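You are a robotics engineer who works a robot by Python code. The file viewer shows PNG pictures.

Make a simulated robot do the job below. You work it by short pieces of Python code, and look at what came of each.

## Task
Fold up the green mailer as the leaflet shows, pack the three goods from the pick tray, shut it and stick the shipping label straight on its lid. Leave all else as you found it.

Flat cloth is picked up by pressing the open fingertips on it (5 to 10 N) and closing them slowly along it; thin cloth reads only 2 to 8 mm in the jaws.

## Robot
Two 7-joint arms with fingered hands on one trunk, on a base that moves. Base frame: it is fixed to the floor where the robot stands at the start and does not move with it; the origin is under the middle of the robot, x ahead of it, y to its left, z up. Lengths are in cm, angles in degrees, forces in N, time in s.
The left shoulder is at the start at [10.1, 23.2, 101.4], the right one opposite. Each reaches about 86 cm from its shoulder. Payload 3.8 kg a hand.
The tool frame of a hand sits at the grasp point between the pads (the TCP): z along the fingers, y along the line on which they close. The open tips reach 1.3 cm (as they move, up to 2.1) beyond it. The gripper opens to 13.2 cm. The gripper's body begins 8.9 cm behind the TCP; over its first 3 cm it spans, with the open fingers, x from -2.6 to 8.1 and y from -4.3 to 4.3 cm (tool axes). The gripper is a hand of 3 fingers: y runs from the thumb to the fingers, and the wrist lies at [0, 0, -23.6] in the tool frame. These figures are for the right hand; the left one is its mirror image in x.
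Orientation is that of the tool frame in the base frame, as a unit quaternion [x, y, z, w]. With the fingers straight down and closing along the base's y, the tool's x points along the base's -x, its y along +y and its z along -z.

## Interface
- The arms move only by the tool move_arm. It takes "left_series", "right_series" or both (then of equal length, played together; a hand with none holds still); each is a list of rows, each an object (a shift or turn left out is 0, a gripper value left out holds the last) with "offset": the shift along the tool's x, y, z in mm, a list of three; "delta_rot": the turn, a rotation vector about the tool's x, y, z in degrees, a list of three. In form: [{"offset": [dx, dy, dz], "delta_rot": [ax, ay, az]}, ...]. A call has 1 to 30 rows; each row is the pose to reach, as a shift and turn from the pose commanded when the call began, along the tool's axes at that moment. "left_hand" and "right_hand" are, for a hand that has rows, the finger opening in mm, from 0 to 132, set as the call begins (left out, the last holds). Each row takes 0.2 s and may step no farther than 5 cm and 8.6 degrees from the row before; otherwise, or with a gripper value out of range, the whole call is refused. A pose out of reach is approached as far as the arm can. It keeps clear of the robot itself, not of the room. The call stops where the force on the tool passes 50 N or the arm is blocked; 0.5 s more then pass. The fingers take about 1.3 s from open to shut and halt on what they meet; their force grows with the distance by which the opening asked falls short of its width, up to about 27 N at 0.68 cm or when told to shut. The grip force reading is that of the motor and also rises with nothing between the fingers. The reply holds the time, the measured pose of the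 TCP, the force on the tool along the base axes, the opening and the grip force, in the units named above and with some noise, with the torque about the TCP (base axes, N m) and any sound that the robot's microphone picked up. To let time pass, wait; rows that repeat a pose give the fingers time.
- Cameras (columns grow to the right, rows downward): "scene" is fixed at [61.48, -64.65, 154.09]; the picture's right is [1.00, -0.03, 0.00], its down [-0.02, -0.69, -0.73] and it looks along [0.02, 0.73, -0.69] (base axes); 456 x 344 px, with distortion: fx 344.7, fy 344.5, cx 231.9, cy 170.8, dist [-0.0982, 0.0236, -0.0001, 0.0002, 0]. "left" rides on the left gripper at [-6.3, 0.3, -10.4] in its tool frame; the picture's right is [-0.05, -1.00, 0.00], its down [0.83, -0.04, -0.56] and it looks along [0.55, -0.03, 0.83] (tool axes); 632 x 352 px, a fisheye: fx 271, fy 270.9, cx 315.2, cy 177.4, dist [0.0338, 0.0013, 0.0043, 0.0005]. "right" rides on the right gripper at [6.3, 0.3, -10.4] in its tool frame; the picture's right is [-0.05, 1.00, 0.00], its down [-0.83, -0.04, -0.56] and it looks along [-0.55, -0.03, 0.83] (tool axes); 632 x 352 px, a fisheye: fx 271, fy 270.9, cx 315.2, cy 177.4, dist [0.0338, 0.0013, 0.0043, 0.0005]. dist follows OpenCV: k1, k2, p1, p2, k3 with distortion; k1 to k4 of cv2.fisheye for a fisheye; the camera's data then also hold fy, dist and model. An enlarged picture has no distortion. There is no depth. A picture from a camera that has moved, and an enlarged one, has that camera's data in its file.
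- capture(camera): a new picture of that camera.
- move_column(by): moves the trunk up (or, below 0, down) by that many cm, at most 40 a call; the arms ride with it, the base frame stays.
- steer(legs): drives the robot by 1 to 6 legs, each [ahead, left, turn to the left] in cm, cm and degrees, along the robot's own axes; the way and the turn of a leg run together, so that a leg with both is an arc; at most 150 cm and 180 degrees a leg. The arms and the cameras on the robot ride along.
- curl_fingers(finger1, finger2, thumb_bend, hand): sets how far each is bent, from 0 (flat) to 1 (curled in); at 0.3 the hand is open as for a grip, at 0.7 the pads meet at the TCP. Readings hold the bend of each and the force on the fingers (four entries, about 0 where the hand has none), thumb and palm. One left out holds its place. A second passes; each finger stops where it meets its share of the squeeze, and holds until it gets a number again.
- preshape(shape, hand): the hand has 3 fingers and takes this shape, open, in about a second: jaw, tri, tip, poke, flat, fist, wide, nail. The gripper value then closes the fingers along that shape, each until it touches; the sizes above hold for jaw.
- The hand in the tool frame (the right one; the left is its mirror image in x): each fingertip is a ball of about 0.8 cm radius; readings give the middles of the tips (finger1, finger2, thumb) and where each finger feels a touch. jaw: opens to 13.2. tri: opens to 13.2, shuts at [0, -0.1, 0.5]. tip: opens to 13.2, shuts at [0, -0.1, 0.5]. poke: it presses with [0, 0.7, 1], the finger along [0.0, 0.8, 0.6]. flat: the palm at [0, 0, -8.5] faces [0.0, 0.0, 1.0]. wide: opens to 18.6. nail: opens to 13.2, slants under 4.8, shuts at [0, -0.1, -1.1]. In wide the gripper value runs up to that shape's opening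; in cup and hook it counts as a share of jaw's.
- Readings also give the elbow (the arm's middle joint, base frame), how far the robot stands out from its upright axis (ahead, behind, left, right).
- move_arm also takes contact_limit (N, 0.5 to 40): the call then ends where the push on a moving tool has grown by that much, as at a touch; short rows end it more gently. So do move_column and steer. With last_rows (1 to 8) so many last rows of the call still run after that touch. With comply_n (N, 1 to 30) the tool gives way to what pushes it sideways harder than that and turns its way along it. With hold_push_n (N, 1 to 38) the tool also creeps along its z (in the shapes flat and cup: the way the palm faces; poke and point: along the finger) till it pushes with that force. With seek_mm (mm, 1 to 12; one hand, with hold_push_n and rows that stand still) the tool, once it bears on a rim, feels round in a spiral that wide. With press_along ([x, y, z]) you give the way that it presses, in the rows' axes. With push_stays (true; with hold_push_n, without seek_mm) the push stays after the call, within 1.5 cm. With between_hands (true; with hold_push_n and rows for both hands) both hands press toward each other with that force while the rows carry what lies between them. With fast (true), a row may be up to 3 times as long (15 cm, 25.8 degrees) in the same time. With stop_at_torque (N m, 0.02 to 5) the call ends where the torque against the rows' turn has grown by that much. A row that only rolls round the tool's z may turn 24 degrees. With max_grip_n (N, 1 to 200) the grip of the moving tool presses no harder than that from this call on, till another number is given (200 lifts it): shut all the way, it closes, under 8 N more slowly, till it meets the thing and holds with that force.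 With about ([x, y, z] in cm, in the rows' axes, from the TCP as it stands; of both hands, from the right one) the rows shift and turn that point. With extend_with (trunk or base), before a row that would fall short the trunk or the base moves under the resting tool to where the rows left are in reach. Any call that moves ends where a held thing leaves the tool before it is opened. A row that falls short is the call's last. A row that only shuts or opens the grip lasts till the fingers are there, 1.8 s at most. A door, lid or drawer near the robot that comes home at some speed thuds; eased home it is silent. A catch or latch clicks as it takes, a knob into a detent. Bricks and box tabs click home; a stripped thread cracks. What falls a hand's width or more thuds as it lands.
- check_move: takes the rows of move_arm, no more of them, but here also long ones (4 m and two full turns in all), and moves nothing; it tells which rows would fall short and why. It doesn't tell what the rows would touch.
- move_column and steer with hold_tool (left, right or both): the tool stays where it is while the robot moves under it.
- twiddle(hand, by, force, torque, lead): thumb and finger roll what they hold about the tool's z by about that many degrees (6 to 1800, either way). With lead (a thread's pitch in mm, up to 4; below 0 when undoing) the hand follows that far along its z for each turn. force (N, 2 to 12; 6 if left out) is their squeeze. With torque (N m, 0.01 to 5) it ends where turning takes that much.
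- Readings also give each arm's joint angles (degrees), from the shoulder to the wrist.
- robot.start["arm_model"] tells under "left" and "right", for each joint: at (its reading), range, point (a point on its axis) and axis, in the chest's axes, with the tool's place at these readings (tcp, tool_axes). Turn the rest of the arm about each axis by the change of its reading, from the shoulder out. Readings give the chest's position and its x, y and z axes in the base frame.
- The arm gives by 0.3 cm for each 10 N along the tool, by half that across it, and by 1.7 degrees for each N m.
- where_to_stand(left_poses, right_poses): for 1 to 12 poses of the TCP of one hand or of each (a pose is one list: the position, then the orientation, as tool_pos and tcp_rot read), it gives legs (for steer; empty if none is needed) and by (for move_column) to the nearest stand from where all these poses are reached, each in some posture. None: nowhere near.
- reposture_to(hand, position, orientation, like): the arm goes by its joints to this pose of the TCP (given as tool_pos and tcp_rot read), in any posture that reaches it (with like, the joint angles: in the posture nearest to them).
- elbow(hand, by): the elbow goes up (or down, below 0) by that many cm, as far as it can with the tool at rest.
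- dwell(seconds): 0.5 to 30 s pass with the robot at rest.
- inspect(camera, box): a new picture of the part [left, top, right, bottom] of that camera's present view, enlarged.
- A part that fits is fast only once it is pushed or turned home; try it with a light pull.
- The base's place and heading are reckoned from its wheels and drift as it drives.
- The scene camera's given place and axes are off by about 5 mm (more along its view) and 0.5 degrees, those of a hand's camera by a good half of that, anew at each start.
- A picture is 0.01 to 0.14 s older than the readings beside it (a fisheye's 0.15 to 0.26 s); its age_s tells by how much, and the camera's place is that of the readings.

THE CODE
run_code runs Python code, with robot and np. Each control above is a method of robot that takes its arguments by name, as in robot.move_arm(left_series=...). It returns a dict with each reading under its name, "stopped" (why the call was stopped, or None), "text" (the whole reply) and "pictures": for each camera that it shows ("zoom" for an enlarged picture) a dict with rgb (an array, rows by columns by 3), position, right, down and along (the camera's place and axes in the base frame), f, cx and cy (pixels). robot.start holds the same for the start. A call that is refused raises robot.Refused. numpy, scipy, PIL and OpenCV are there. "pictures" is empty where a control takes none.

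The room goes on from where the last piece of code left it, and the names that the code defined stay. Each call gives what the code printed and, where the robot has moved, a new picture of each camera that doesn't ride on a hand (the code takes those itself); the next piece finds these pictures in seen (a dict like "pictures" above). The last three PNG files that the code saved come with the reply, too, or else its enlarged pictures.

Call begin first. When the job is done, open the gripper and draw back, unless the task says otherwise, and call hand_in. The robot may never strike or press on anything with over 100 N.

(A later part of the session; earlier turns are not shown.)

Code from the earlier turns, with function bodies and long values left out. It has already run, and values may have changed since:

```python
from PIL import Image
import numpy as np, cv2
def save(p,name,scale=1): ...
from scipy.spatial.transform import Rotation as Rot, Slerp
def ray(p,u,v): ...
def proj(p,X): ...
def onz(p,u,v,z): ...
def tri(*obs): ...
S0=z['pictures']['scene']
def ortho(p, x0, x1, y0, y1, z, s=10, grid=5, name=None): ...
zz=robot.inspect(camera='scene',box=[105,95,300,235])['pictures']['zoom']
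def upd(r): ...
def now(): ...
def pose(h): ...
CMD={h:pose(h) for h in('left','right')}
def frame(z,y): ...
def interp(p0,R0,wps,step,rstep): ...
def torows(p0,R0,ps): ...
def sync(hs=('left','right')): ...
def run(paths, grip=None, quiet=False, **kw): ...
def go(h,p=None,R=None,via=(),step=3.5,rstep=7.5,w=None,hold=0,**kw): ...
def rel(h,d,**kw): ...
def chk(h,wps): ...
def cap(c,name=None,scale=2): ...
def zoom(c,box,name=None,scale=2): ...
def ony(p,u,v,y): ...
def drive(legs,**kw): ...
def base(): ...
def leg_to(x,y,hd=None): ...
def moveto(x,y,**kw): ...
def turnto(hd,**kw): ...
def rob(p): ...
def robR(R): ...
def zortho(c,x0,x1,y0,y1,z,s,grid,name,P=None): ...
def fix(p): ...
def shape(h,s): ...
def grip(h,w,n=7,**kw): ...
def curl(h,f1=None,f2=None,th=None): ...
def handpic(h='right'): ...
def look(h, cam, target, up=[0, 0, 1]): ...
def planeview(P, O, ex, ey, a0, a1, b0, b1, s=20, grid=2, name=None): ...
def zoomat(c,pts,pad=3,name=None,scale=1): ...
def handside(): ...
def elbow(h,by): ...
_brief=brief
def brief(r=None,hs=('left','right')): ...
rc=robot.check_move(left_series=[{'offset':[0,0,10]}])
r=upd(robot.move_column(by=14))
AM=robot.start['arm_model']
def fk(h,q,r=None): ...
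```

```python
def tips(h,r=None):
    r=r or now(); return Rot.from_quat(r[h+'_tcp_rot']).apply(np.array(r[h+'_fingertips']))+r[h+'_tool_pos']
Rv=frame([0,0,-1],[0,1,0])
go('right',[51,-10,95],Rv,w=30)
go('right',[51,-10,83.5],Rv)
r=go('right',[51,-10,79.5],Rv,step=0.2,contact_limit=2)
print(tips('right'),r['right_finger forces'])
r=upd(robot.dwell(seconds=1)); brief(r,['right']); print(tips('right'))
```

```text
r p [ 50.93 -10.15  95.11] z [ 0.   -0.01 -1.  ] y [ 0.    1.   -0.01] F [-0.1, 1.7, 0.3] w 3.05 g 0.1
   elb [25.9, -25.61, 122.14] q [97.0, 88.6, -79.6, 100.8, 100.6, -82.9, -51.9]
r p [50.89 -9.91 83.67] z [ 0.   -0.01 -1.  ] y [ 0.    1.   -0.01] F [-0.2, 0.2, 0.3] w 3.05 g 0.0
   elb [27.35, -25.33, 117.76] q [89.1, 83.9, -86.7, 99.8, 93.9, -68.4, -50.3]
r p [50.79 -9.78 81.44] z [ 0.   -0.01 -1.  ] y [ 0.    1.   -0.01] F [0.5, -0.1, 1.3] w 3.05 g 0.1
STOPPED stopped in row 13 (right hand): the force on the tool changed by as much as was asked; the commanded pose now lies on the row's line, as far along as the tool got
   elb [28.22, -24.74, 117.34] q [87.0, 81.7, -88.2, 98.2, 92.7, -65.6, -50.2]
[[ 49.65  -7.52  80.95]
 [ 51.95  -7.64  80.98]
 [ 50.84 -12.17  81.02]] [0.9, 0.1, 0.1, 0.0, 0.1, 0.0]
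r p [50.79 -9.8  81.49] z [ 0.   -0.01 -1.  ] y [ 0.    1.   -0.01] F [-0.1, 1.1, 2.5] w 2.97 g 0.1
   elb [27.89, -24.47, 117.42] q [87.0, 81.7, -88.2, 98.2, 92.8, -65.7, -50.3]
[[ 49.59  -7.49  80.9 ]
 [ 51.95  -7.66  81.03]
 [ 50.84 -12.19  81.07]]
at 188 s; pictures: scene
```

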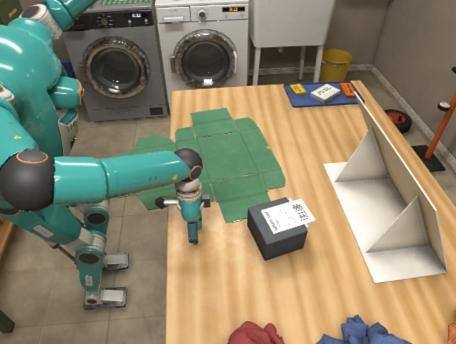

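```python
rel('right',[0,0,14])
def px2w(px,x1,y1,s): return np.array([[x1-p[1]/s,y1-p[0]/s] for p in px])
def tobox(W,c,ang):
    a=np.radians(ang); return (W-c)@np.array([[np.cos(a),-np.sin(a)],[np.sin(a),np.cos(a)]])
c=px2w([(621,495.3)],80,46,26)[0]; print(c)
A=dict(fwl=(261,162),fwr=(838,56),bfl=(295,350),bfr=(872,243),bbl=(370,748),bbr=(947,640),n1=(521,114),n2=(579,103),n3=(551,137),
 e1=(262,167),e2=(144,196),e3=(85,241),e4=(108,367),e5=(123,377),e6=(294,345),er2=(960,46),er3=(1029,67),er4=(1053,193),
 s1=(95,386),s2=(166,785),s3=(1073,205),s4=(1147,602),st1=(96,397),st2=(80,400),sl1=(309,403),sl2=(335,484),sl3=(348,611),sl4=(374,691),sr1=(868,298),sr2=(896,379),sr3=(907,506),sr4=(934,586),
 bwl=(403,937),bwr=(982,830),be2=(283,946),be3=(211,925),be4=(189,799),ldl=(426,938),ldr=(963,838))
for k,v in A.items(): print(k,tobox(px2w([v],80,46,26),c,10.5)[0],end='; ')
print()
B=dict(bwl=(354,372),bwr=(929,265),l1=(376,373),l2=(912,273),l3=(445,750),l4=(982,649),t1=(460,748),t2=(969,652),t3=(540,913),t4=(950,833),d0=(441,732),d1=(264,704),d2=(239,567),d3=(270,485),d4=(300,428),d5=(335,393),dr1=(1133,540),dr2=(1109,402),dr3=(1000,295))
W=px2w(list(B.values()),58,44,26); c2=c+(W[0]+W[1])/2-px2w([A['bwl'],A['bwr']],80,46,26).mean(0)
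for k,v in zip(B,tobox(W,c2,10.5)): print(k,v,end='; ')
print()
C=dict(sl1=(772,399),sl4=(837,684),s1=(557,381),s2=(629,778),i1=(359,436),i2=(426,797),st=(543,396),tb1=(360,482),tb2=(372,547),tb3=(398,689),tb4=(410,753))
W=px2w(list(C.values()),80,64,26); c2=c+(W[0]+W[1])/2-px2w([A['sl1'],A['sl4']],80,46,26).mean(0)
for k,v in zip(C,tobox(W,c2,10.5)): print(k,v,end='; ')
```

```text
r p [51.05 -9.79 95.43] z [ 0.   -0.01 -1.  ] y [ 0.    1.   -0.01] F [-0.1, 1.1, -0.3] w 3.04 g 0.0
   elb [25.64, -25.49, 122.44] q [99.0, 88.4, -81.7, 100.7, 101.3, -82.7, -52.0]
[60.95 22.12]
fwl [15.13 11.28]; fwr [ 15.09 -11.29]; bfl [ 7.78 11.31]; bfr [  7.78 -11.26]; bbl [-7.8  11.26]; bbr [ -7.76 -11.31]; n1 [15.12  1.11]; n2 [15.13 -1.16]; n3 [14.04  0.14]; e1 [14.93 11.28]; e2 [14.66 15.94]; e3 [13.37 18.49]; e4 [ 8.45 18.5 ]; e5 [ 7.96 18.  ]; e6 [ 7.98 11.31]; er2 [ 14.62 -15.97]; er3 [ 13.34 -18.43]; er4 [  8.4  -18.46]; s1 [ 7.82 19.13]; s2 [-7.77 19.24]; s3 [  7.81 -19.13]; s4 [ -7.72 -19.14]; st1 [ 7.4  19.17]; st2 [ 7.4  19.79]; sl1 [ 5.68 11.15]; sl2 [ 2.43 10.74]; sl3 [-2.46 11.14]; sl4 [-5.67 10.71]; sr1 [  5.73 -10.72]; sr2 [  2.47 -11.21]; sr3 [ -2.41 -10.74]; sr4 [ -5.62 -11.2 ]; bwl [-15.18  11.34]; bwr [-15.19 -11.31]; be2 [-14.68  15.94]; be3 [-13.38  18.52]; be4 [-8.46 18.47]; ldl [-15.38  10.48]; ldr [-15.36 -10.53]; 
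bwl [-15.19  11.26]; bwr [-15.17 -11.23]; l1 [-15.38  10.44]; l2 [-15.36 -10.53]; l3 [-30.12  10.47]; l4 [-30.07 -10.54]; t1 [-30.15   9.89]; t2 [-30.09 -10.03]; t3 [-36.95   8.02]; t4 [-36.8   -8.04]; d0 [-29.41  10.5 ]; d1 [-27.11  17.  ]; d2 [-21.76  16.98]; d3 [-18.87  15.23]; d4 [-16.93  13.7 ]; d5 [-15.85  12.13]; dr1 [-27.   -17.02]; dr2 [-21.62 -17.08]; dr3 [-16.81 -13.71]; 
sl1 [ 5.62 11.16]; sl4 [-5.61 10.7 ]; s1 [ 7.81 19.17]; s2 [-7.71 19.23]; i1 [ 7.12 27.04]; i2 [-7.01 27.04]; st [ 7.34 19.8 ]; tb1 [ 5.37 27.33]; tb2 [ 2.83 27.33]; tb3 [-2.73 27.34]; tb4 [-5.23 27.33];
at 189 s; pictures: scene
```

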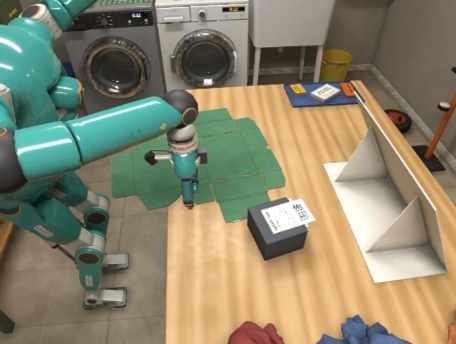

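```python
TZ=80.0
BOX=dict(x=60.95,y=22.12,yaw=10.5,z=80.1,F=0,B=0,FL=0,FR=0,BL=0,BR=0,SL=0,SR=0,TL=0,TR=0,IL=0,IR=0,L=0,T=0,DL=0,DR=0,pitch=0,roll=0)
# every panel: frame with origin on its hinge, a = along hinge, b = away from hinge, n = inside face normal
def child(fr,o,bdir,ang):
    O,a,b,n=fr; O2=O+a*o[0]+b*o[1]; bb=a*bdir[0]+b*bdir[1]; aa=np.cross(bb,n); t=np.radians(ang)
    return (O2,aa,bb*np.cos(t)+n*np.sin(t),n*np.cos(t)-bb*np.sin(t))
EAR=[(0.2,0),(0.2,6.7),(0.65,7.2),(5.6,7.2),(6.9,4.65),(7.15,0)]
DUST=[(0.1,0),(0.55,1.6),(1.6,3.2),(3.55,4.75),(6.4,6.5),(11.75,6.5),(14.1,0)]
def frames(B=None):
    B=B or BOX; M=Rot.from_euler('ZYX',[B['yaw'],B['pitch'],B['roll']],degrees=True).as_matrix()
    f={}; f['base']=(np.array([B['x'],B['y'],B['z']]),M[:,0],M[:,1],M[:,2])
    f['F']=child(f['base'],(7.78,0),(1,0),B['F']); f['B']=child(f['base'],(-7.78,0),(-1,0),B['B'])
    f['SL']=child(f['base'],(0,11.6),(0,1),B['SL']); f['SR']=child(f['base'],(0,-11.6),(0,-1),B['SR'])
    for s in'LR':
        f['T'+s]=child(f['S'+s],(0,7.57),(0,1),B['T'+s]); f['I'+s]=child(f['T'+s],(0,0.62),(0,1),B['I'+s])
    # F: a = -v ; B: a = +v
    f['FL']=child(f['F'],(-11.3,0),(-1,0),B['FL']); f['FR']=child(f['F'],(11.3,0),(1,0),B['FR'])
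    f['BL']=child(f['B'],(11.3,0),(1,0),B['BL']); f['BR']=child(f['B'],(-11.3,0),(-1,0),B['BR'])
    f['L']=child(f['B'],(0,7.5),(0,1),B['L']); f['T']=child(f['L'],(0,14.8),(0,1),B['T'])
    f['DL']=child(f['L'],(10.5,0),(1,0),B['DL']); f['DR']=child(f['L'],(-10.5,0),(-1,0),B['DR'])
    return f
neg=lambda P:[(-a,b) for a,b in P]
POLY={'base':[(7.78,11.6),(-7.78,11.6),(-7.78,-11.6),(7.78,-11.6)],
 'F':[(-11.3,0),(-11.3,7.35),(-1.13,7.35),(-0.8,6.55),(0,6.25),(0.8,6.55),(1.13,7.35),(11.3,7.35),(11.3,0)],'B':[(-11.3,0),(-11.3,7.45),(11.3,7.45),(11.3,0)],
 'FL':EAR,'FR':neg(EAR),'BL':neg(EAR),'BR':EAR,'L':[(-10.5,0),(-10.5,14.8),(10.5,14.8),(10.5,0)],
 'T':[(-9.95,0),(-9.95,4.8),(-9.4,6.2),(-8,6.78),(8,6.78),(9.4,6.2),(9.95,4.8),(9.95,0)],'DL':neg(DUST),'DR':DUST}
for s in'LR':
    POLY['S'+s]=[(-7.78,0),(-7.78,7.57),(7.78,7.57),(7.78,0)]; POLY['T'+s]=[(-7.38,0),(-7.38,.62),(7.38,.62),(7.38,0)]; POLY['I'+s]=[(-7.38,0),(-7.07,7.24),(7.07,7.24),(7.38,0)]
def pt(k,a,b,n=0,B=None,f=None):
    O,A,Bv,N=(f or frames(B))[k]; return O+A*a+Bv*b+N*n
def polys(B=None):
    f=frames(B); return {k:np.array([f[k][0]+f[k][1]*a+f[k][2]*b for a,b in v]) for k,v in POLY.items()}
def overlay(P,name=None,B=None,scale=2,extra=None,keys=None):
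    im=cv2.resize(P['rgb'],None,fx=scale,fy=scale,interpolation=cv2.INTER_CUBIC)
    for k,v in polys(B).items():
        if keys and k not in keys: continue
        pts=np.vstack([np.linspace(v[i],v[(i+1)%len(v)],8) for i in range(len(v))])
        if ((pts-P['position'])@P['along']).min()<1: continue
        uv=(proj(P,pts)+0.5)*scale-0.5
        cv2.polylines(im,[np.round(uv*8).astype(np.int32)],True,(255,0,255),1,cv2.LINE_AA,3)
    if extra is not None:
        for u in (proj(P,extra)+0.5)*scale-0.5: cv2.circle(im,(int(u[0]),int(u[1])),3,(255,255,0),-1)
    if name: Image.fromarray(im).save(name)
    return im
VIEWS=[]
def view(h):
    P=cap(h); f=frames(); pts=np.vstack([polys()[k] for k in('F','B','FL','FR','BL','BR')])
    Z=zoomat(h,pts); Z['tool']=pose(h); Z['h']=h; P['tool']=pose(h); P['h']=h; VIEWS.extend([Z,P]); return Z
go('right',[45,-22,112],frame([0.3,0.2,-0.9],[0,1,0]))
for cam,up in[([55,35,118],[1,0,0]),([62,42,116],[0.4,-1,0]),([45,30,116],[1,0.6,0])]:
    p,R=look('left',np.array(cam,float),[60,22,80],up); go('left',p,R); Z=view('left')
overlay(Z,'o.png')
go('left',[42,55,118],frame([0.55,-0.2,-0.8],[0.3,1,0]))
for cam,up in[([42,10,116],[-1,0,0]),([50,0,114],[-0.5,-1,0]),([45,16,118],[-1,0.6,0])]:
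    p,R=look('right',np.array(cam,float),[60,22,80],up); go('right',p,R); Z=view('right')
overlay(Z,'o2.png')
```

```text
r p [ 45.12 -22.27 111.82] z [ 0.31  0.21 -0.93] y [-0.06  0.98  0.2 ] F [0.6, -0.6, -0.7] w 3.04 g 0.1
   elb [9.38, -29.86, 126.16] q [102.3, 119.5, -71.2, 99.1, 119.0, -83.3, -80.5]
l p [ 56.65  31.45 106.63] z [ 0.65 -0.24 -0.72] y [ 0.03  0.96 -0.29] F [-0.2, -0.2, 0.0] w 13.19 g 0.0
   elb [32.08, 64.74, 115.76] q [94.8, 52.1, -53.4, 113.2, -121.2, 79.6, -9.3]
l p [ 61.54  35.73 105.87] z [ 0.2  -0.85 -0.49] y [ 0.92  0.34 -0.21] F [0.1, 0.7, -0.7] w 13.19 g 0.0
   elb [30.34, 66.53, 108.88] q [79.5, 50.8, -36.2, 73.8, -64.1, 67.3, -127.3]
l p [ 49.86  27.8  105.09] z [ 0.76  0.15 -0.64] y [-0.45  0.82 -0.34] F [-0.9, -0.6, -1.1] w 13.19 g 0.1
   elb [36.63, 53.46, 116.3] q [103.5, 32.9, -64.3, 119.4, -135.2, 114.4, 37.2]
l p [ 41.92  55.03 118.  ] z [ 0.56 -0.21 -0.8 ] y [ 0.31  0.95 -0.03] F [0.0, 0.3, 0.8] w 13.19 g 0.1
   elb [8.06, 78.08, 125.6] q [92.8, 106.5, -38.0, 123.1, -70.3, 75.6, -61.8]
r p [ 46.91  13.28 105.24] z [-0.15  0.31 -0.94] y [-0.05  0.95  0.32] F [0.2, 0.1, 0.9] w 3.04 g 0.0
   elb [32.82, -18.09, 124.33] q [110.5, 71.2, -74.4, 101.1, 122.6, -83.2, -34.8]
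r p [ 52.75   5.8  103.87] z [-0.01  0.04 -1.  ] y [-0.92  0.4   0.03] F [-0.3, 0.1, 0.6] w 3.04 g 0.1
   elb [33.63, -17.26, 123.55] q [108.3, 69.0, -72.5, 94.1, 105.6, -94.9, -101.6]
r p [ 49.12  17.78 106.62] z [-0.14  0.44 -0.89] y [0.45 0.83 0.34] F [-0.6, -0.9, 0.1] w 3.04 g 0.0
   elb [34.16, -15.95, 124.45] q [111.4, 66.4, -75.9, 94.6, 126.3, -77.1, -8.7]
at 209 s; pictures: scene, o.png, o2.png
```

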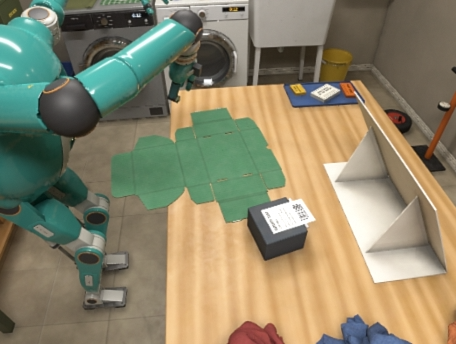

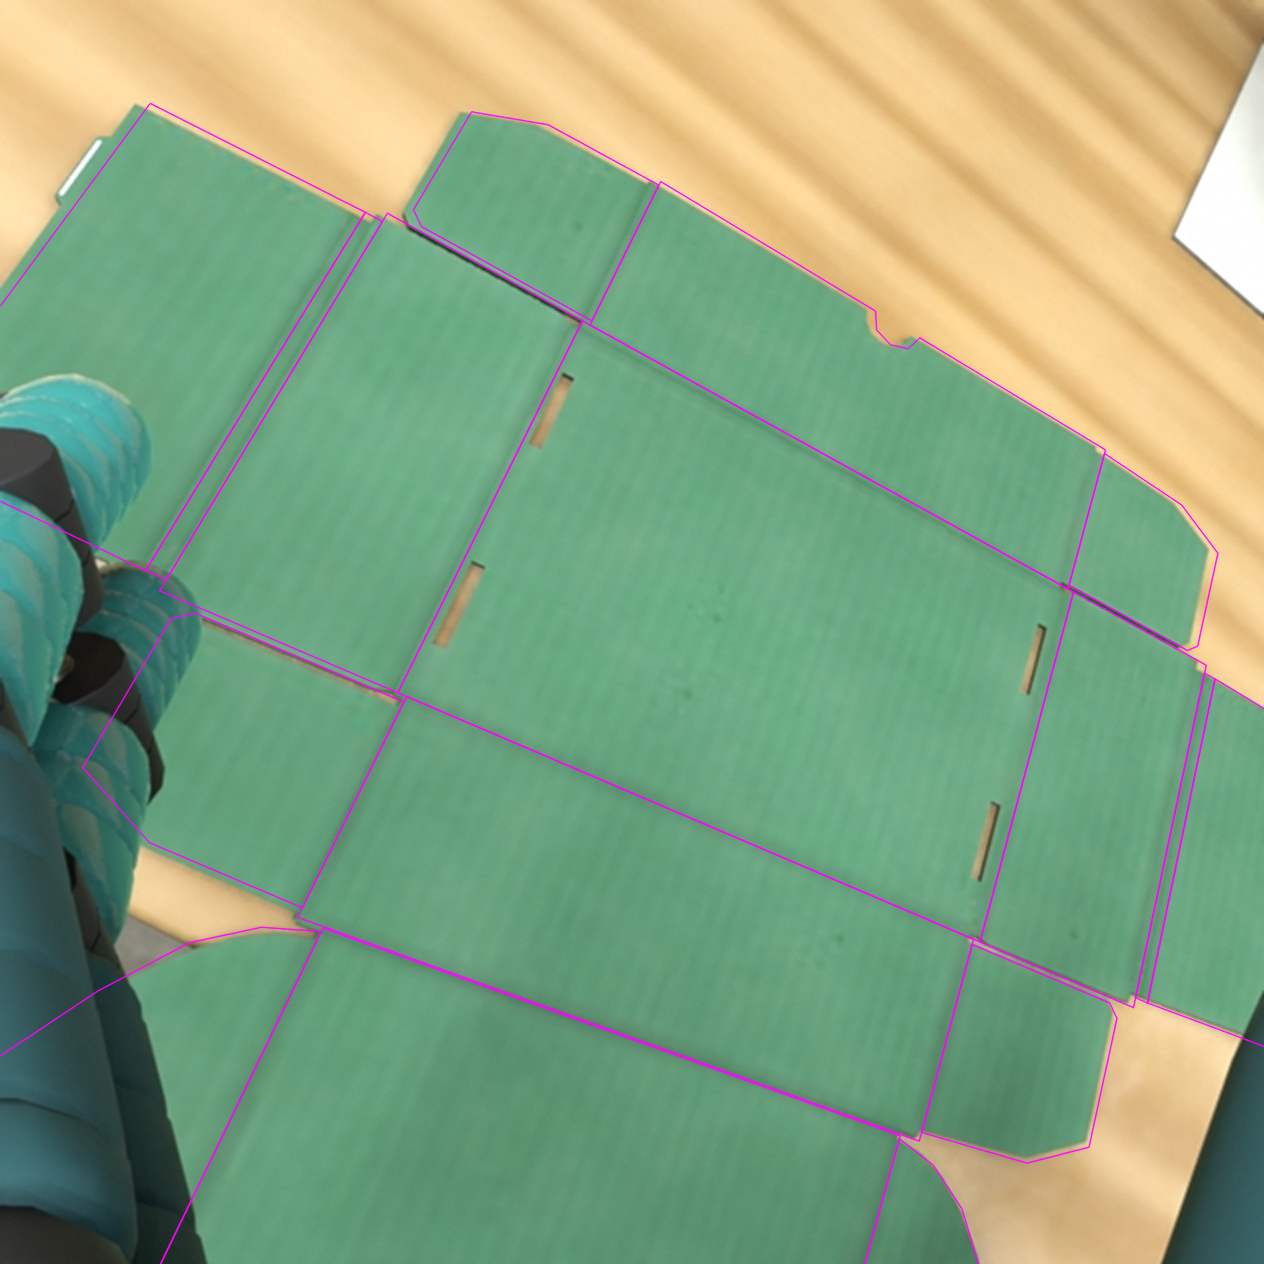

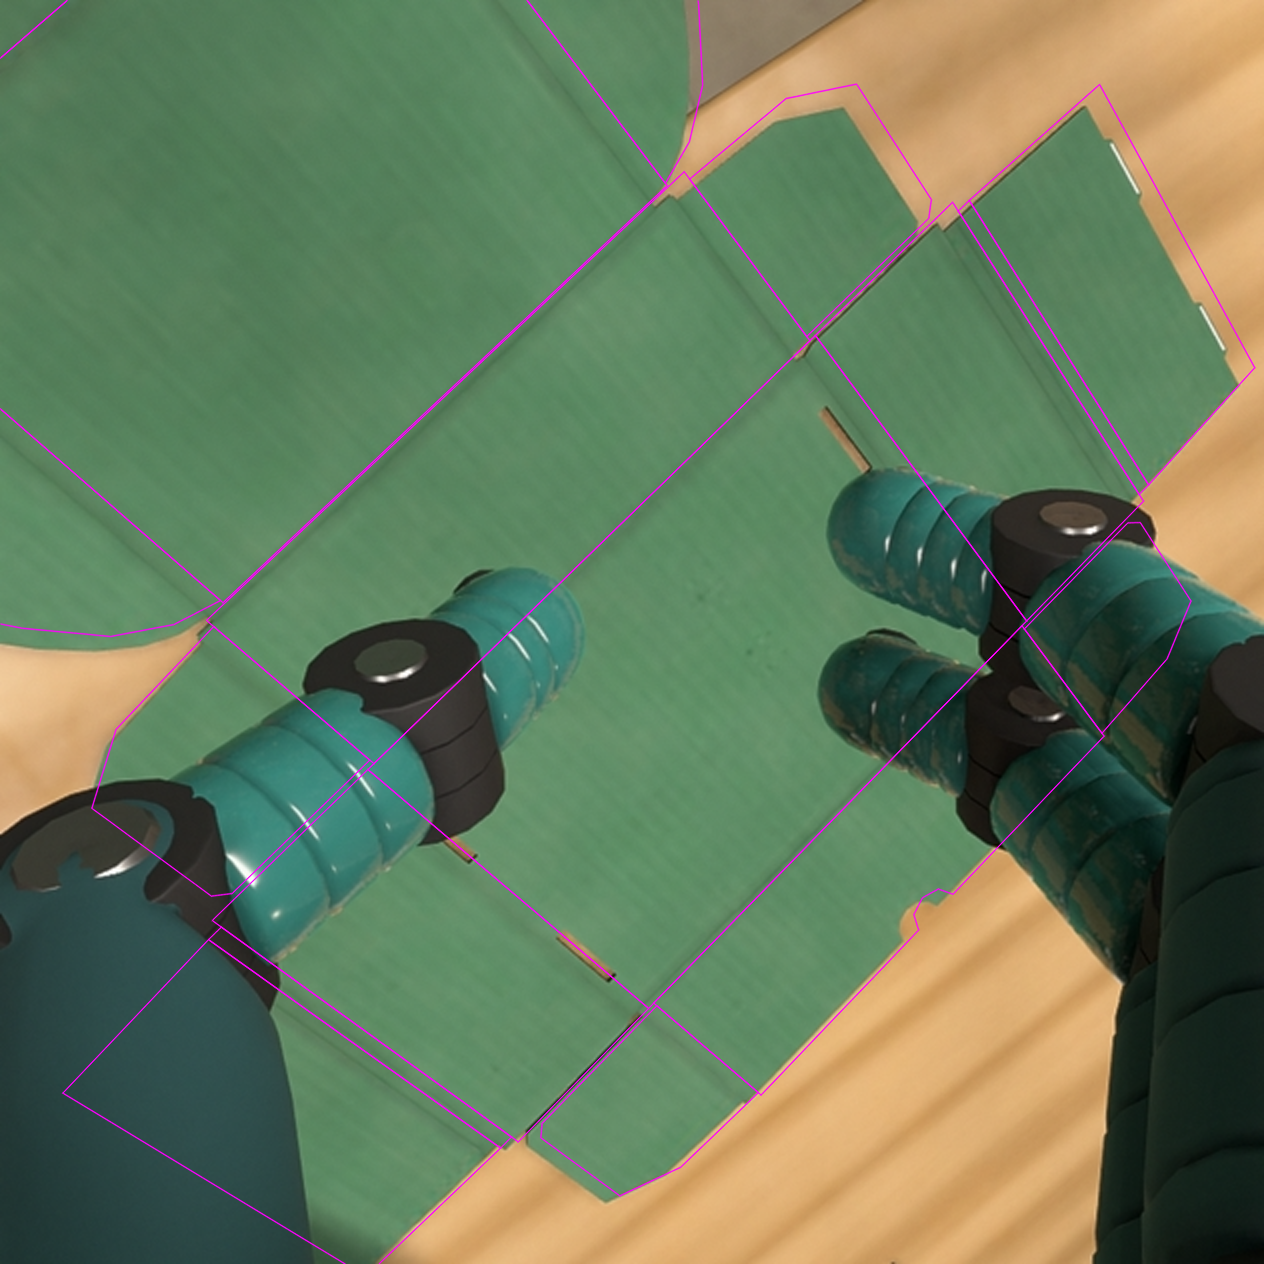

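```python
from scipy.optimize import least_squares
from scipy.ndimage import map_coordinates
CAL={'left':np.zeros(6),'right':np.zeros(6),'scene':np.zeros(6)}
PIV=np.array([61.,22,80])
def corr(P,c,x):
    Q=dict(P); dR=Rot.from_rotvec(np.radians(x[:3]))
    if c=='scene':
        Q['position']=dR.apply(np.array(P['position'])-PIV)+PIV+x[3:]
    else:
        Rt=P['tool'][1]; dR=Rt*dR*Rt.inv(); Q['position']=np.array(P['position'])+Rt.apply(x[3:])
    for k in('right','down','along'): Q[k]=dR.apply(np.array(P[k],float))
    return Q
def outline_pts():
    # (panel,a,b,tangent a,b) on the free edges of the flat blank
    E=[]
    def add(k,p,q,n):
        for t in np.linspace(0.12,0.88,n): E.append((k,np.array(p)*(1-t)+np.array(q)*t,np.array(q,float)-p))
    add('F',(-11.3,7.35),(-1.2,7.35),6); add('F',(1.2,7.35),(11.3,7.35),6)
    for k in('FL','FR','BL','BR'):
        v=POLY[k]; add(k,v[2],v[3],4); add(k,v[3],v[4],2); add(k,v[4],v[5],3)
    for s in'LR':
        v=POLY['I'+s]; add('I'+s,v[0],v[1],5); add('I'+s,v[2],v[3],5); add('I'+s,(-2.4,7.24),(2.4,7.24),4)
    return E
def woodness(rgb):
    f=rgb.astype(np.float32); return (f[...,0]-f[...,1])/(f.sum(2)+30)
def find_edges(P,E,B=None,rng=10):
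    f=frames(B); W=woodness(P['rgb']); H_,W_=W.shape; out=[]
    for k,ab,t in E:
        X=pt(k,*ab,f=f); X2=pt(k,*(ab+0.02*t/np.linalg.norm(t)),f=f)
        if (X-P['position'])@P['along']<1: continue
        u,u2=proj(P,[X,X2]); d=u2-u; d/=np.linalg.norm(d); n=np.array([-d[1],d[0]])
        if not(rng<u[0]<W_-rng and rng<u[1]<H_-rng): continue
        s=np.arange(-rng,rng+.01,0.25); S=u+s[:,None]*n
        w=np.mean([map_coordinates(W,[S[:,1]+d[1]*j,S[:,0]+d[0]*j],order=1) for j in(-1,0,1)],0)
        lo,hi=w.min(),w.max()
        if not(-0.2<lo<-0.09 and hi>0.02): continue
        m=(lo+hi)/2; ix=np.where((w[:-1]-m)*(w[1:]-m)<0)[0]
        if len(ix)!=1: continue
        i=ix[0]; s0=s[i]+0.25*(m-w[i])/(w[i+1]-w[i]); out.append((k,ab,u+s0*n,n))
    return out
E=outline_pts()
zz['h']='scene'; VV=VIEWS+[zz]
CAL['scene']=np.array([0,0,-3.2,-0.9,0.9,0]); x0=np.r_[BOX['x'],BOX['y'],BOX['yaw'],CAL['left'],CAL['right'],CAL['scene']]
for it in range(4):
    BOX.update(x=x0[0],y=x0[1],yaw=x0[2]); ix={'left':3,'right':9,'scene':15}
    OBS=[find_edges(corr(P,P['h'],x0[ix[P['h']]:ix[P['h']]+6]),E,rng=(12 if P.get('model') is None else 6) if it<2 else 5) for P in VV]
    def res(x):
        f=frames({**BOX,'x':x[0],'y':x[1],'yaw':x[2]}); R_=[]
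        for P,O in zip(VV,OBS):
            if not O: continue
            Q=corr(P,P['h'],x[ix[P['h']]:ix[P['h']]+6]); X=np.array([pt(k,*ab,f=f) for k,ab,u,n in O]); uv=proj(Q,X)
            dist=np.linalg.norm(X-Q['position'],axis=1)
            R_.append(np.sum((uv-np.array([o[2] for o in O]))*np.array([o[3] for o in O]),1)*dist/Q['f']/0.1)
        R_.append(x[3:15]/np.array([.3,.3,.3,.3,.3,.3]*2)*2); R_.append(x[[15,16,20]]/np.array([.5,.5,.6])*2)
        return np.concatenate(R_)
    s=least_squares(res,x0,loss='soft_l1'); x0=s.x; print([len(o) for o in OBS],np.sqrt(np.mean(s.fun**2))*0.1)
print(x0)
BOX.update(x=x0[0],y=x0[1],yaw=x0[2]); CAL.update(left=x0[3:9],right=x0[9:15],scene=x0[15:21])
def fix(P): return P
_cap=cap
def tag(P,c):
    P=dict(P); P['h']=c
    if c!='scene': P['tool']=pose(c)
    Q=corr(P,c,CAL[c]); Q['raw']=P; return Q
def cap(c,name=None,scale=2):
    p=robot.capture(camera=c)['pictures'][c]
    if name: save(p,name,scale)
    return tag(p,c)
def zoom(c,box,name=None,scale=2):
    p=robot.inspect(camera=c,box=[int(b) for b in box])['pictures']['zoom']
    if name: save(p,name,scale)
    return tag(p,c)
overlay(corr(VIEWS[-2],'right',CAL['right']),'o.png',scale=1.5); overlay(tag(zz,'scene'),'o2.png',scale=2)
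```

```text
[51, 58, 35, 24, 54, 48, 37, 54, 46, 47, 36, 37, 69] 0.2468159710400488
[53, 59, 28, 25, 54, 51, 42, 58, 55, 56, 47, 51, 68] 0.20657014258202572
[54, 60, 13, 24, 53, 46, 36, 54, 51, 58, 49, 51, 70] 0.16055767958549083
[54, 60, 13, 22, 53, 46, 33, 53, 51, 58, 48, 51, 70] 0.15698711378006672
[60.92 21.63 10.64  0.49  0.25 -0.02 -0.01 -0.25 -0.15  0.36 -1.38  0.14  1.48  0.59  0.59 -0.18  0.11 -2.84 -1.21  0.39  0.16]
at 209 s; pictures: o.png, o2.png
```

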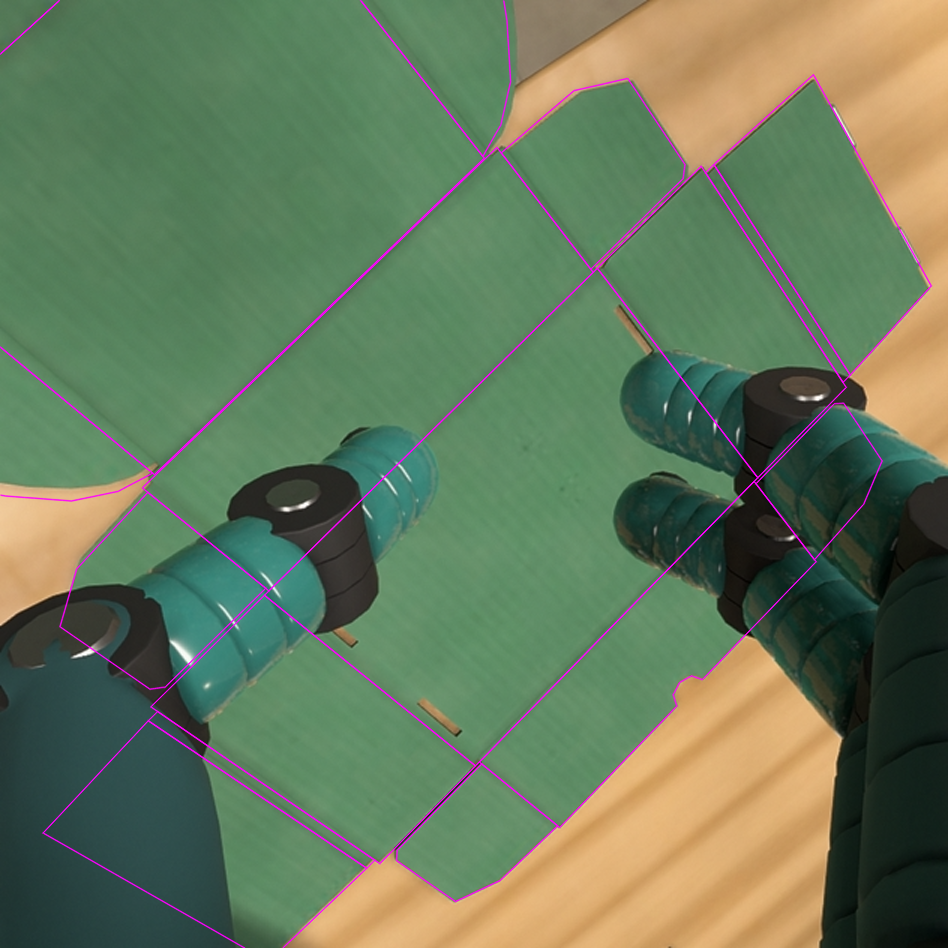

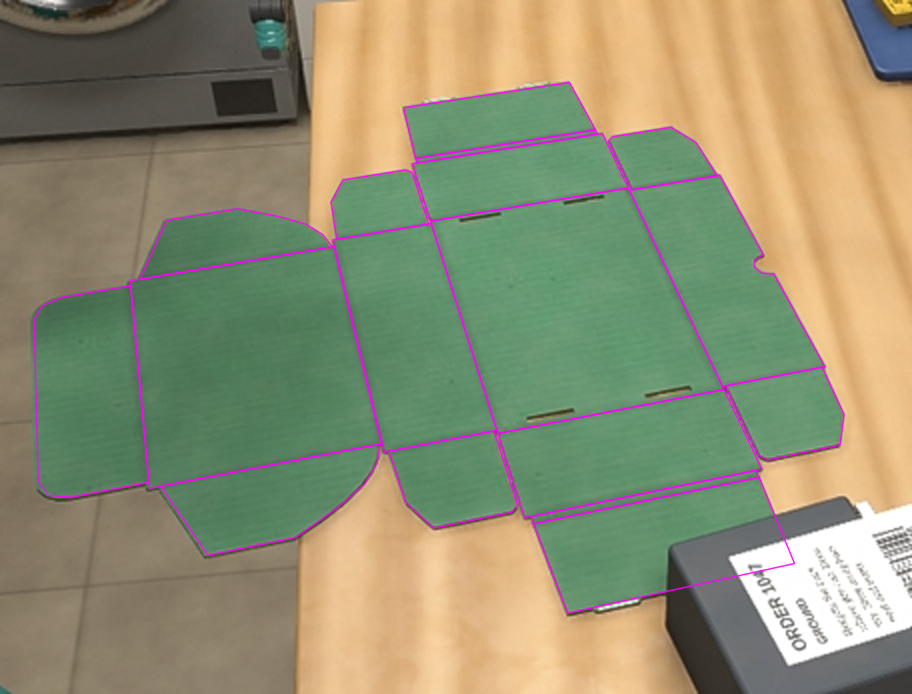

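```python
nV=len(VV)
def res2(x):
    f=frames({**BOX,'x':x[0],'y':x[1],'yaw':x[2]}); R_=[]
    for j,(P,O) in enumerate(zip(VV,OBS)):
        e=x[21+6*j:27+6*j]
        Q=corr(P,P['h'],x[ix[P['h']]:ix[P['h']]+6]+(e if P['h']!='scene' else 0)); X=np.array([pt(k,*ab,f=f) for k,ab,u,n in O]); uv=proj(Q,X)
        dist=np.linalg.norm(X-Q['position'],axis=1)
        R_.append(np.sum((uv-np.array([o[2] for o in O]))*np.array([o[3] for o in O]),1)*dist/Q['f']/(0.1 if P.get('model') is None else 0.25))
        R_.append(e/np.array([.2,.2,.2,.1,.1,.1]))
    R_.append(x[3:15]/np.array([.25,.25,.25,.25,.25,.25]*2)); R_.append(x[[15,16,20]]/np.array([.4,.4,.6]))
    return np.concatenate(R_)
s=least_squares(res2,np.r_[x0,np.zeros(6*nV)],loss='soft_l1',f_scale=2); x1=s.x
print(x1[:21]); print(x1[21:].reshape(-1,6))
BOX.update(x=x1[0],y=x1[1],yaw=x1[2]); CAL.update(left=x1[3:9],right=x1[9:15],scene=x1[15:21])
S=tag(S0,'scene')
for n,uv in dict(tblNL=(515/3,272/3),tblN=(498/3,1000/3),tblFL=(1083/3,241/3),stand1=(972/3,492/3),stand2=(1123/3,848/3),tray=(880/3,322/3),pr1=(797/3,781/3),pr2=(908/3,742/3),pr3=(744/3,671/3)).items(): print(n,onz(S,*uv,80))
```

```text
[61.12 21.75 10.93  0.16  0.1  -0.2  -0.01 -0.24 -0.07  0.03 -0.3   0.01  0.59  0.24 -0.07 -0.22  0.14 -2.56 -1.01  0.47  0.19]
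[[ 0.04 -0.08  0.08  0.    0.01 -0.01]
 [ 0.09 -0.01  0.03 -0.05 -0.01 -0.09]
 [-0.19  0.05 -0.17 -0.04  0.01 -0.09]
 [-0.43  0.15 -0.03  0.06  0.05  0.1 ]
 [ 0.23 -0.04 -0.01  0.04 -0.04  0.09]
 [ 0.29  0.01 -0.04 -0.01 -0.06 -0.01]
 [ 0.18  0.12  0.04 -0.02 -0.04  0.02]
 [ 0.07  0.    0.04  0.03 -0.03 -0.04]
 [-0.26 -0.13  0.59 -0.07  0.02  0.09]
 [-0.21 -0.23  0.34  0.03  0.05 -0.03]
 [ 0.17  0.05 -0.61  0.03  0.   -0.02]
 [ 0.03 -0.02 -0.57  0.06  0.03 -0.03]
 [ 0.    0.    0.    0.    0.    0.  ]]
tblNL [41.04 64.47 80.  ]
tblN [ 44.7  -34.98  80.  ]
tblFL [123.99  67.49  80.  ]
stand1 [92.32 14.87 80.  ]
stand2 [ 93.44 -27.12  80.  ]
tray [89.18 47.97 80.  ]
pr1 [ 68.43 -18.66  80.  ]
pr2 [ 78.43 -15.67  80.  ]
pr3 [65.3  -6.97 80.  ]
at 209 s; pictures: none, as the robot has not moved
```

```python
def bx(u,v,w=0):
    O,a,b,n=frames()['base']; return O+a*u+b*v+n*w
def bd(u,v,w=0):
    O,a,b,n=frames()['base']; return a*u+b*v+n*w
def dwell(s=0.5,hs=()):
    r=upd(robot.dwell(seconds=s))
    if hs: brief(r,hs)
    return r
def rotabout(p,R,O,ax,deg):
    Q=Rot.from_rotvec(np.array(ax)/np.linalg.norm(ax)*np.radians(deg)); return Q.apply(p-O)+O,Q*R
def press(h,n=8,zmax=2.0):
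    r=rel(h,[0,0,-zmax],step=0.15,contact_limit=3,quiet=True)
    if not r['stopped']: print('no contact!'); return r
    r=rel(h,[0,0,-0.03*(n-3)],hold=3,quiet=True); brief(r,[h]); print(r[h+'_finger forces']); return r
Rh=frame([0,0,-1],bd(0,1))
go('right',bx(-2.5,0,10),Rh,w=110); go('right',bx(-2.5,0,2.5),Rh)
press('right',10)
t=np.radians(10); Rl=frame(bd(0,-np.cos(t),-np.sin(t)),[0,0,-1])
pl=bx(-29.3,8.3,-1.15)-Rl.apply([0,2.3,0.5])
wps=[(pl+bd(0,12,12),Rl),(pl+bd(0,12,0),Rl),(pl,Rl)]+[rotabout(pl,Rl,bx(-7.78,0),bd(0,1),a) for a in(20,40,60)]
chk('left',wps)
```

```text
r p [58.91 20.94 89.93] z [-0.  0. -1.] y [-0.19  0.98  0.  ] F [-0.4, 0.0, -0.1] w 11.02 g 0.1
   elb [40.4, -1.83, 118.31] q [108.1, 37.6, -87.9, 68.0, 100.7, -79.8, -44.6]
r p [58.73 21.07 82.43] z [-0.    0.01 -1.  ] y [-0.19  0.98  0.01] F [-0.1, -0.3, 0.5] w 11.02 g 0.0
   elb [40.43, -1.24, 113.92] q [102.1, 34.4, -90.5, 65.8, 97.2, -73.3, -44.6]
r p [58.56 21.23 81.68] z [-0.    0.01 -1.  ] y [-0.19  0.98  0.01] F [-1.1, -0.5, 4.6] w 11.1 g 0.0
   elb [40.46, -1.15, 113.39] q [101.3, 33.6, -90.5, 64.9, 96.6, -72.9, -44.9]
[1.2, 1.0, 0.0, 0.1, 2.1, 0.0]
every row is in reach
left fingertips at the last pose, as now bent (base frame): [[36.6, 26.3, 94.7], [35.5, 26.1, 96.8], [49.0, 26.2, 103.2]]
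at 215 s; pictures: scene
```

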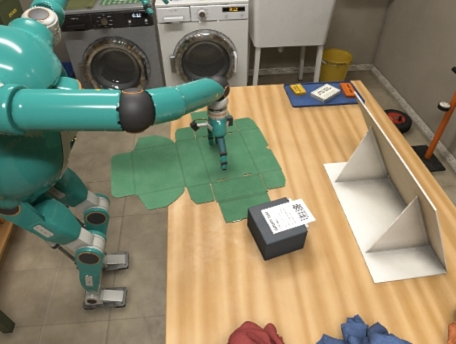

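```python
rel('right',[0,0,-0.2],hold=3)
go('left',pl+bd(0,14,14),Rl,w=30)
go('left',pl+bd(0,11,0),Rl); dwell()
overlay(cap('left'),'l.png')
```

```text
r p [58.76 21.12 81.54] z [-0.  0. -1.] y [-0.19  0.98  0.  ] F [0.0, 1.0, 6.2] w 10.72 g 0.0
   elb [40.46, -1.15, 113.39] q [101.3, 33.6, -90.5, 64.9, 96.5, -72.8, -44.8]
l p [28.1  38.23 95.15] z [ 0.19 -0.97 -0.17] y [-0.03  0.16 -0.99] F [-0.3, 0.1, -0.3] w 2.84 g 0.1
   elb [10.11, 79.6, 118.32] q [64.4, 99.0, -89.9, 137.6, 24.9, 32.6, -151.9]
l p [28.95 35.17 81.24] z [ 0.19 -0.97 -0.16] y [-0.03  0.16 -0.99] F [0.1, 0.2, -0.4] w 2.9 g 0.1
   elb [12.98, 77.75, 104.46] q [43.0, 75.1, -78.3, 118.4, 15.1, 29.7, -155.9]
at 221 s; pictures: scene, l.png
```

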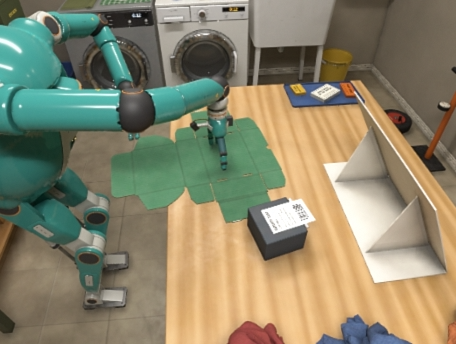

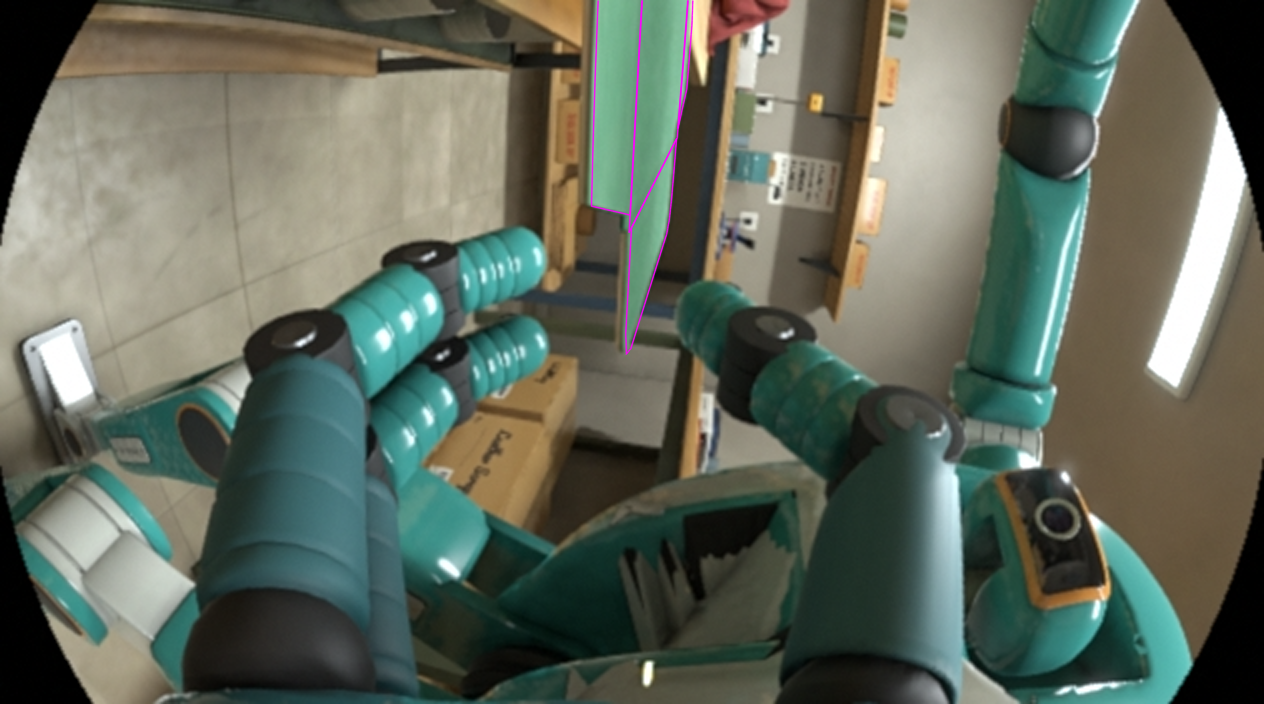

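```python
def arc(h,O,ax,deg,dstep=3,ori=1.0,hold=0,**kw):
    p,R=CMD[h]; n=max(1,int(np.ceil(abs(deg)/dstep))); ps=[]
    for i in range(1,n+1):
        a=deg*i/n; ps.append((rotabout(p,R,O,ax,a)[0],rotabout(p,R,O,ax,a*ori)[1]))
    return run({h:ps+[ps[-1]]*hold},**kw)
def sview(name='s.png',pts=None,scale=2,ov=True,pad=8):
    pts=np.vstack(list(polys().values())) if pts is None else pts
    Z=zoomat('scene',pts,pad=pad)
    if ov: overlay(Z,name,scale=scale)
    else: save(Z,name,scale)
    return Z
go('left',pl-[0,0,0.3],Rl,step=2); 
for a in(15,15,15):
    r=arc('left',bx(-7.78,0),bd(0,1),a,hold=3); print(r['left_finger forces'],r['right_force'])
BOX['B']=44; sview()
```

```text
l p [30.76 24.34 81.01] z [ 0.19 -0.97 -0.17] y [-0.03  0.16 -0.99] F [-0.4, 0.3, 0.6] w 2.9 g 0.0
   elb [16.05, 72.49, 96.82] q [44.1, 57.9, -74.1, 118.2, 7.3, 11.9, -148.1]
l p [31.9  24.52 86.58] z [ 0.15 -0.98 -0.16] y [-0.28  0.12 -0.95] F [-0.9, 0.1, -0.8] w 3.03 g 0.1
   elb [19.55, 73.69, 101.44] q [54.5, 63.3, -77.8, 124.3, 15.6, 11.0, -132.9]
[0.7, 0.4, 0.0, 0.0, 0.0, 0.0] [-0.4, 0.8, 7.0]
l p [34.39 25.   91.81] z [ 0.11 -0.98 -0.15] y [-0.51  0.07 -0.85] F [-1.9, 0.2, -0.6] w 2.94 g 0.0
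   elb [22.05, 73.65, 107.03] q [67.9, 67.8, -82.9, 125.6, 23.3, 15.1, -115.4]
[1.6, 0.1, 0.0, 0.0, 0.0, 0.0] [0.1, -0.2, 6.2]
l p [37.7  25.56 95.93] z [ 0.07 -0.99 -0.12] y [-0.71  0.04 -0.7 ] F [-1.2, -0.5, -0.4] w 2.97 g 0.1
   elb [24.75, 72.87, 112.64] q [83.2, 69.7, -92.2, 121.4, 30.4, 24.2, -98.9]
[2.0, 0.0, 0.1, 0.0, 0.0, 0.0] [-0.2, 1.0, 6.7]
at 229 s; pictures: scene, s.png
```

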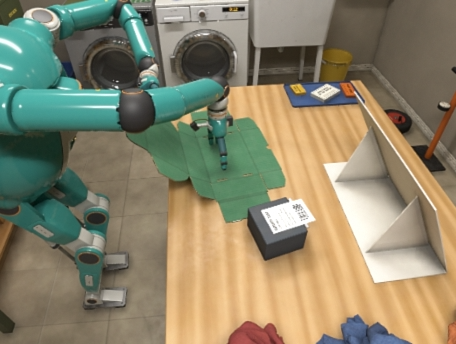

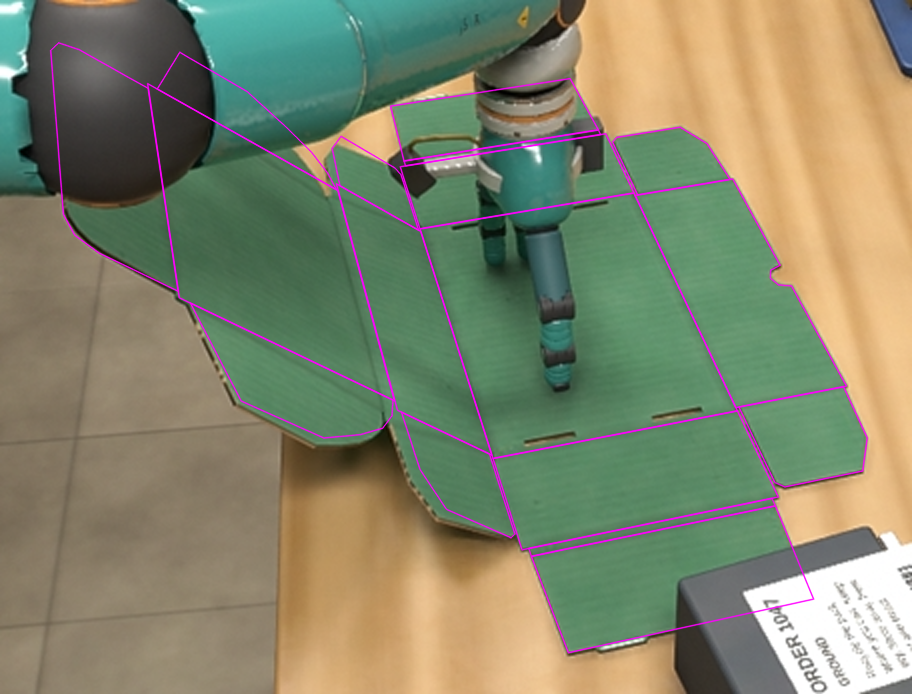

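```python
A_=45
for a in(12,-7,-7,-7,-7):
    r=arc('left',bx(-7.78,0),bd(0,1),a,hold=3,quiet=True); A_+=a; print(A_,r['left_finger forces'],r['left_force'])
    if a<0 and max(r['left_finger forces'])<0.25: break
BOX['B']=25;BOX['L']=5; sview()
```

```text
57 [1.7, 0.0, 0.0, 0.0, 0.1, 0.1] [-1.3, 0.6, 0.1]
50 [1.1, 0.0, 0.0, 0.0, 0.1, 0.0] [-0.7, -0.3, -0.8]
43 [0.9, 0.0, 0.1, 0.0, 0.0, 0.0] [-1.3, -0.2, -0.1]
36 [0.5, 0.1, 0.0, 0.0, 0.0, 0.1] [0.6, -0.5, -0.3]
29 [0.3, 0.1, 0.0, 0.0, 0.1, 0.0] [-0.8, -0.5, 0.6]
at 236 s; pictures: scene, s.png
```

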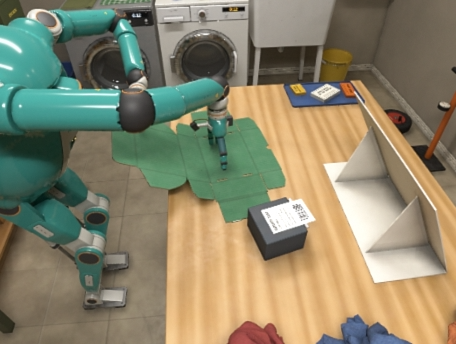

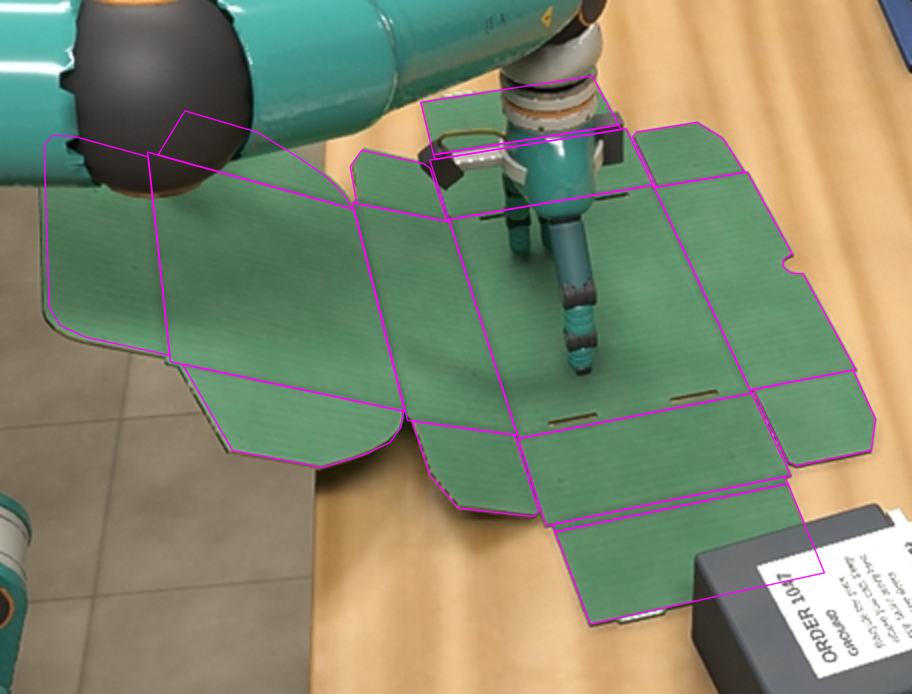

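```python
arc('left',bx(-7.78,0),bd(0,1),-7,hold=2); print(now()['left_finger forces'])
rel('left',bd(0,13,0))
rel('left',[0,5,16])
go('left',[38,62,116],frame([0.6,-0.3,-0.7],[0.3,1,0]),w=132)
def slide(h,dx,dy,dyaw,step=0.8,rstep=2.5,**kw):
    p,R=CMD[h]; c=np.array([BOX['x'],BOX['y'],0]); n=max(1,int(np.ceil(np.hypot(dx,dy)/step)),int(np.ceil(abs(dyaw)/rstep))); ps=[]
    for i in range(1,n+1):
        q,Q=rotabout(p,R,c,[0,0,1],dyaw*i/n); ps.append((q+np.array([dx,dy,0])*i/n,Q))
    r=run({h:ps+[ps[-1]]*2},**kw); BOX['x']+=dx; BOX['y']+=dy; BOX['yaw']+=dyaw; print(r[h+'_finger forces']); return r
slide('right',-2,7,0)
BOX['B']=21;BOX['L']=2; sview()
```

```text
l p [32.81 24.68 89.03] z [ 0.13 -0.98 -0.15] y [-0.39  0.09 -0.92] F [0.3, -0.1, 0.0] w 3.0 g 0.0
   elb [20.67, 74.07, 104.3] q [60.3, 65.6, -79.6, 125.7, 20.0, 12.4, -125.7]
[0.0, 0.1, 0.0, 0.0, 0.0, 0.1]
l p [30.2  37.41 88.95] z [ 0.13 -0.98 -0.15] y [-0.39  0.09 -0.91] F [-0.6, 0.9, 0.3] w 2.99 g 0.0
   elb [13.57, 78.81, 112.06] q [57.6, 86.3, -85.4, 124.7, 16.7, 35.2, -125.8]
l p [ 30.19  42.26 105.01] z [ 0.13 -0.98 -0.15] y [-0.39  0.09 -0.92] F [-0.2, 0.2, 0.0] w 2.99 g 0.1
   elb [5.37, 78.79, 123.94] q [68.1, 111.9, -75.4, 134.6, 15.7, 46.7, -101.8]
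l p [ 38.04  62.3  115.95] z [ 0.62 -0.31 -0.72] y [ 0.36  0.93 -0.09] F [-0.6, -1.1, 0.4] w 13.14 g 0.1
   elb [-6.16, 74.21, 130.41] q [82.1, 135.0, -51.3, 125.0, -43.8, 48.8, -99.5]
r p [56.79 27.94 81.62] z [ 0.  0. -1.] y [-0.19  0.98  0.  ] F [1.5, -4.6, 9.8] w 10.89 g 0.0
   elb [40.34, 4.16, 112.93] q [102.5, 24.5, -89.0, 60.4, 95.1, -74.3, -39.7]
[0.0, 5.8, 0.0, 0.1, 4.1, 0.0]
at 246 s; pictures: scene, s.png
```

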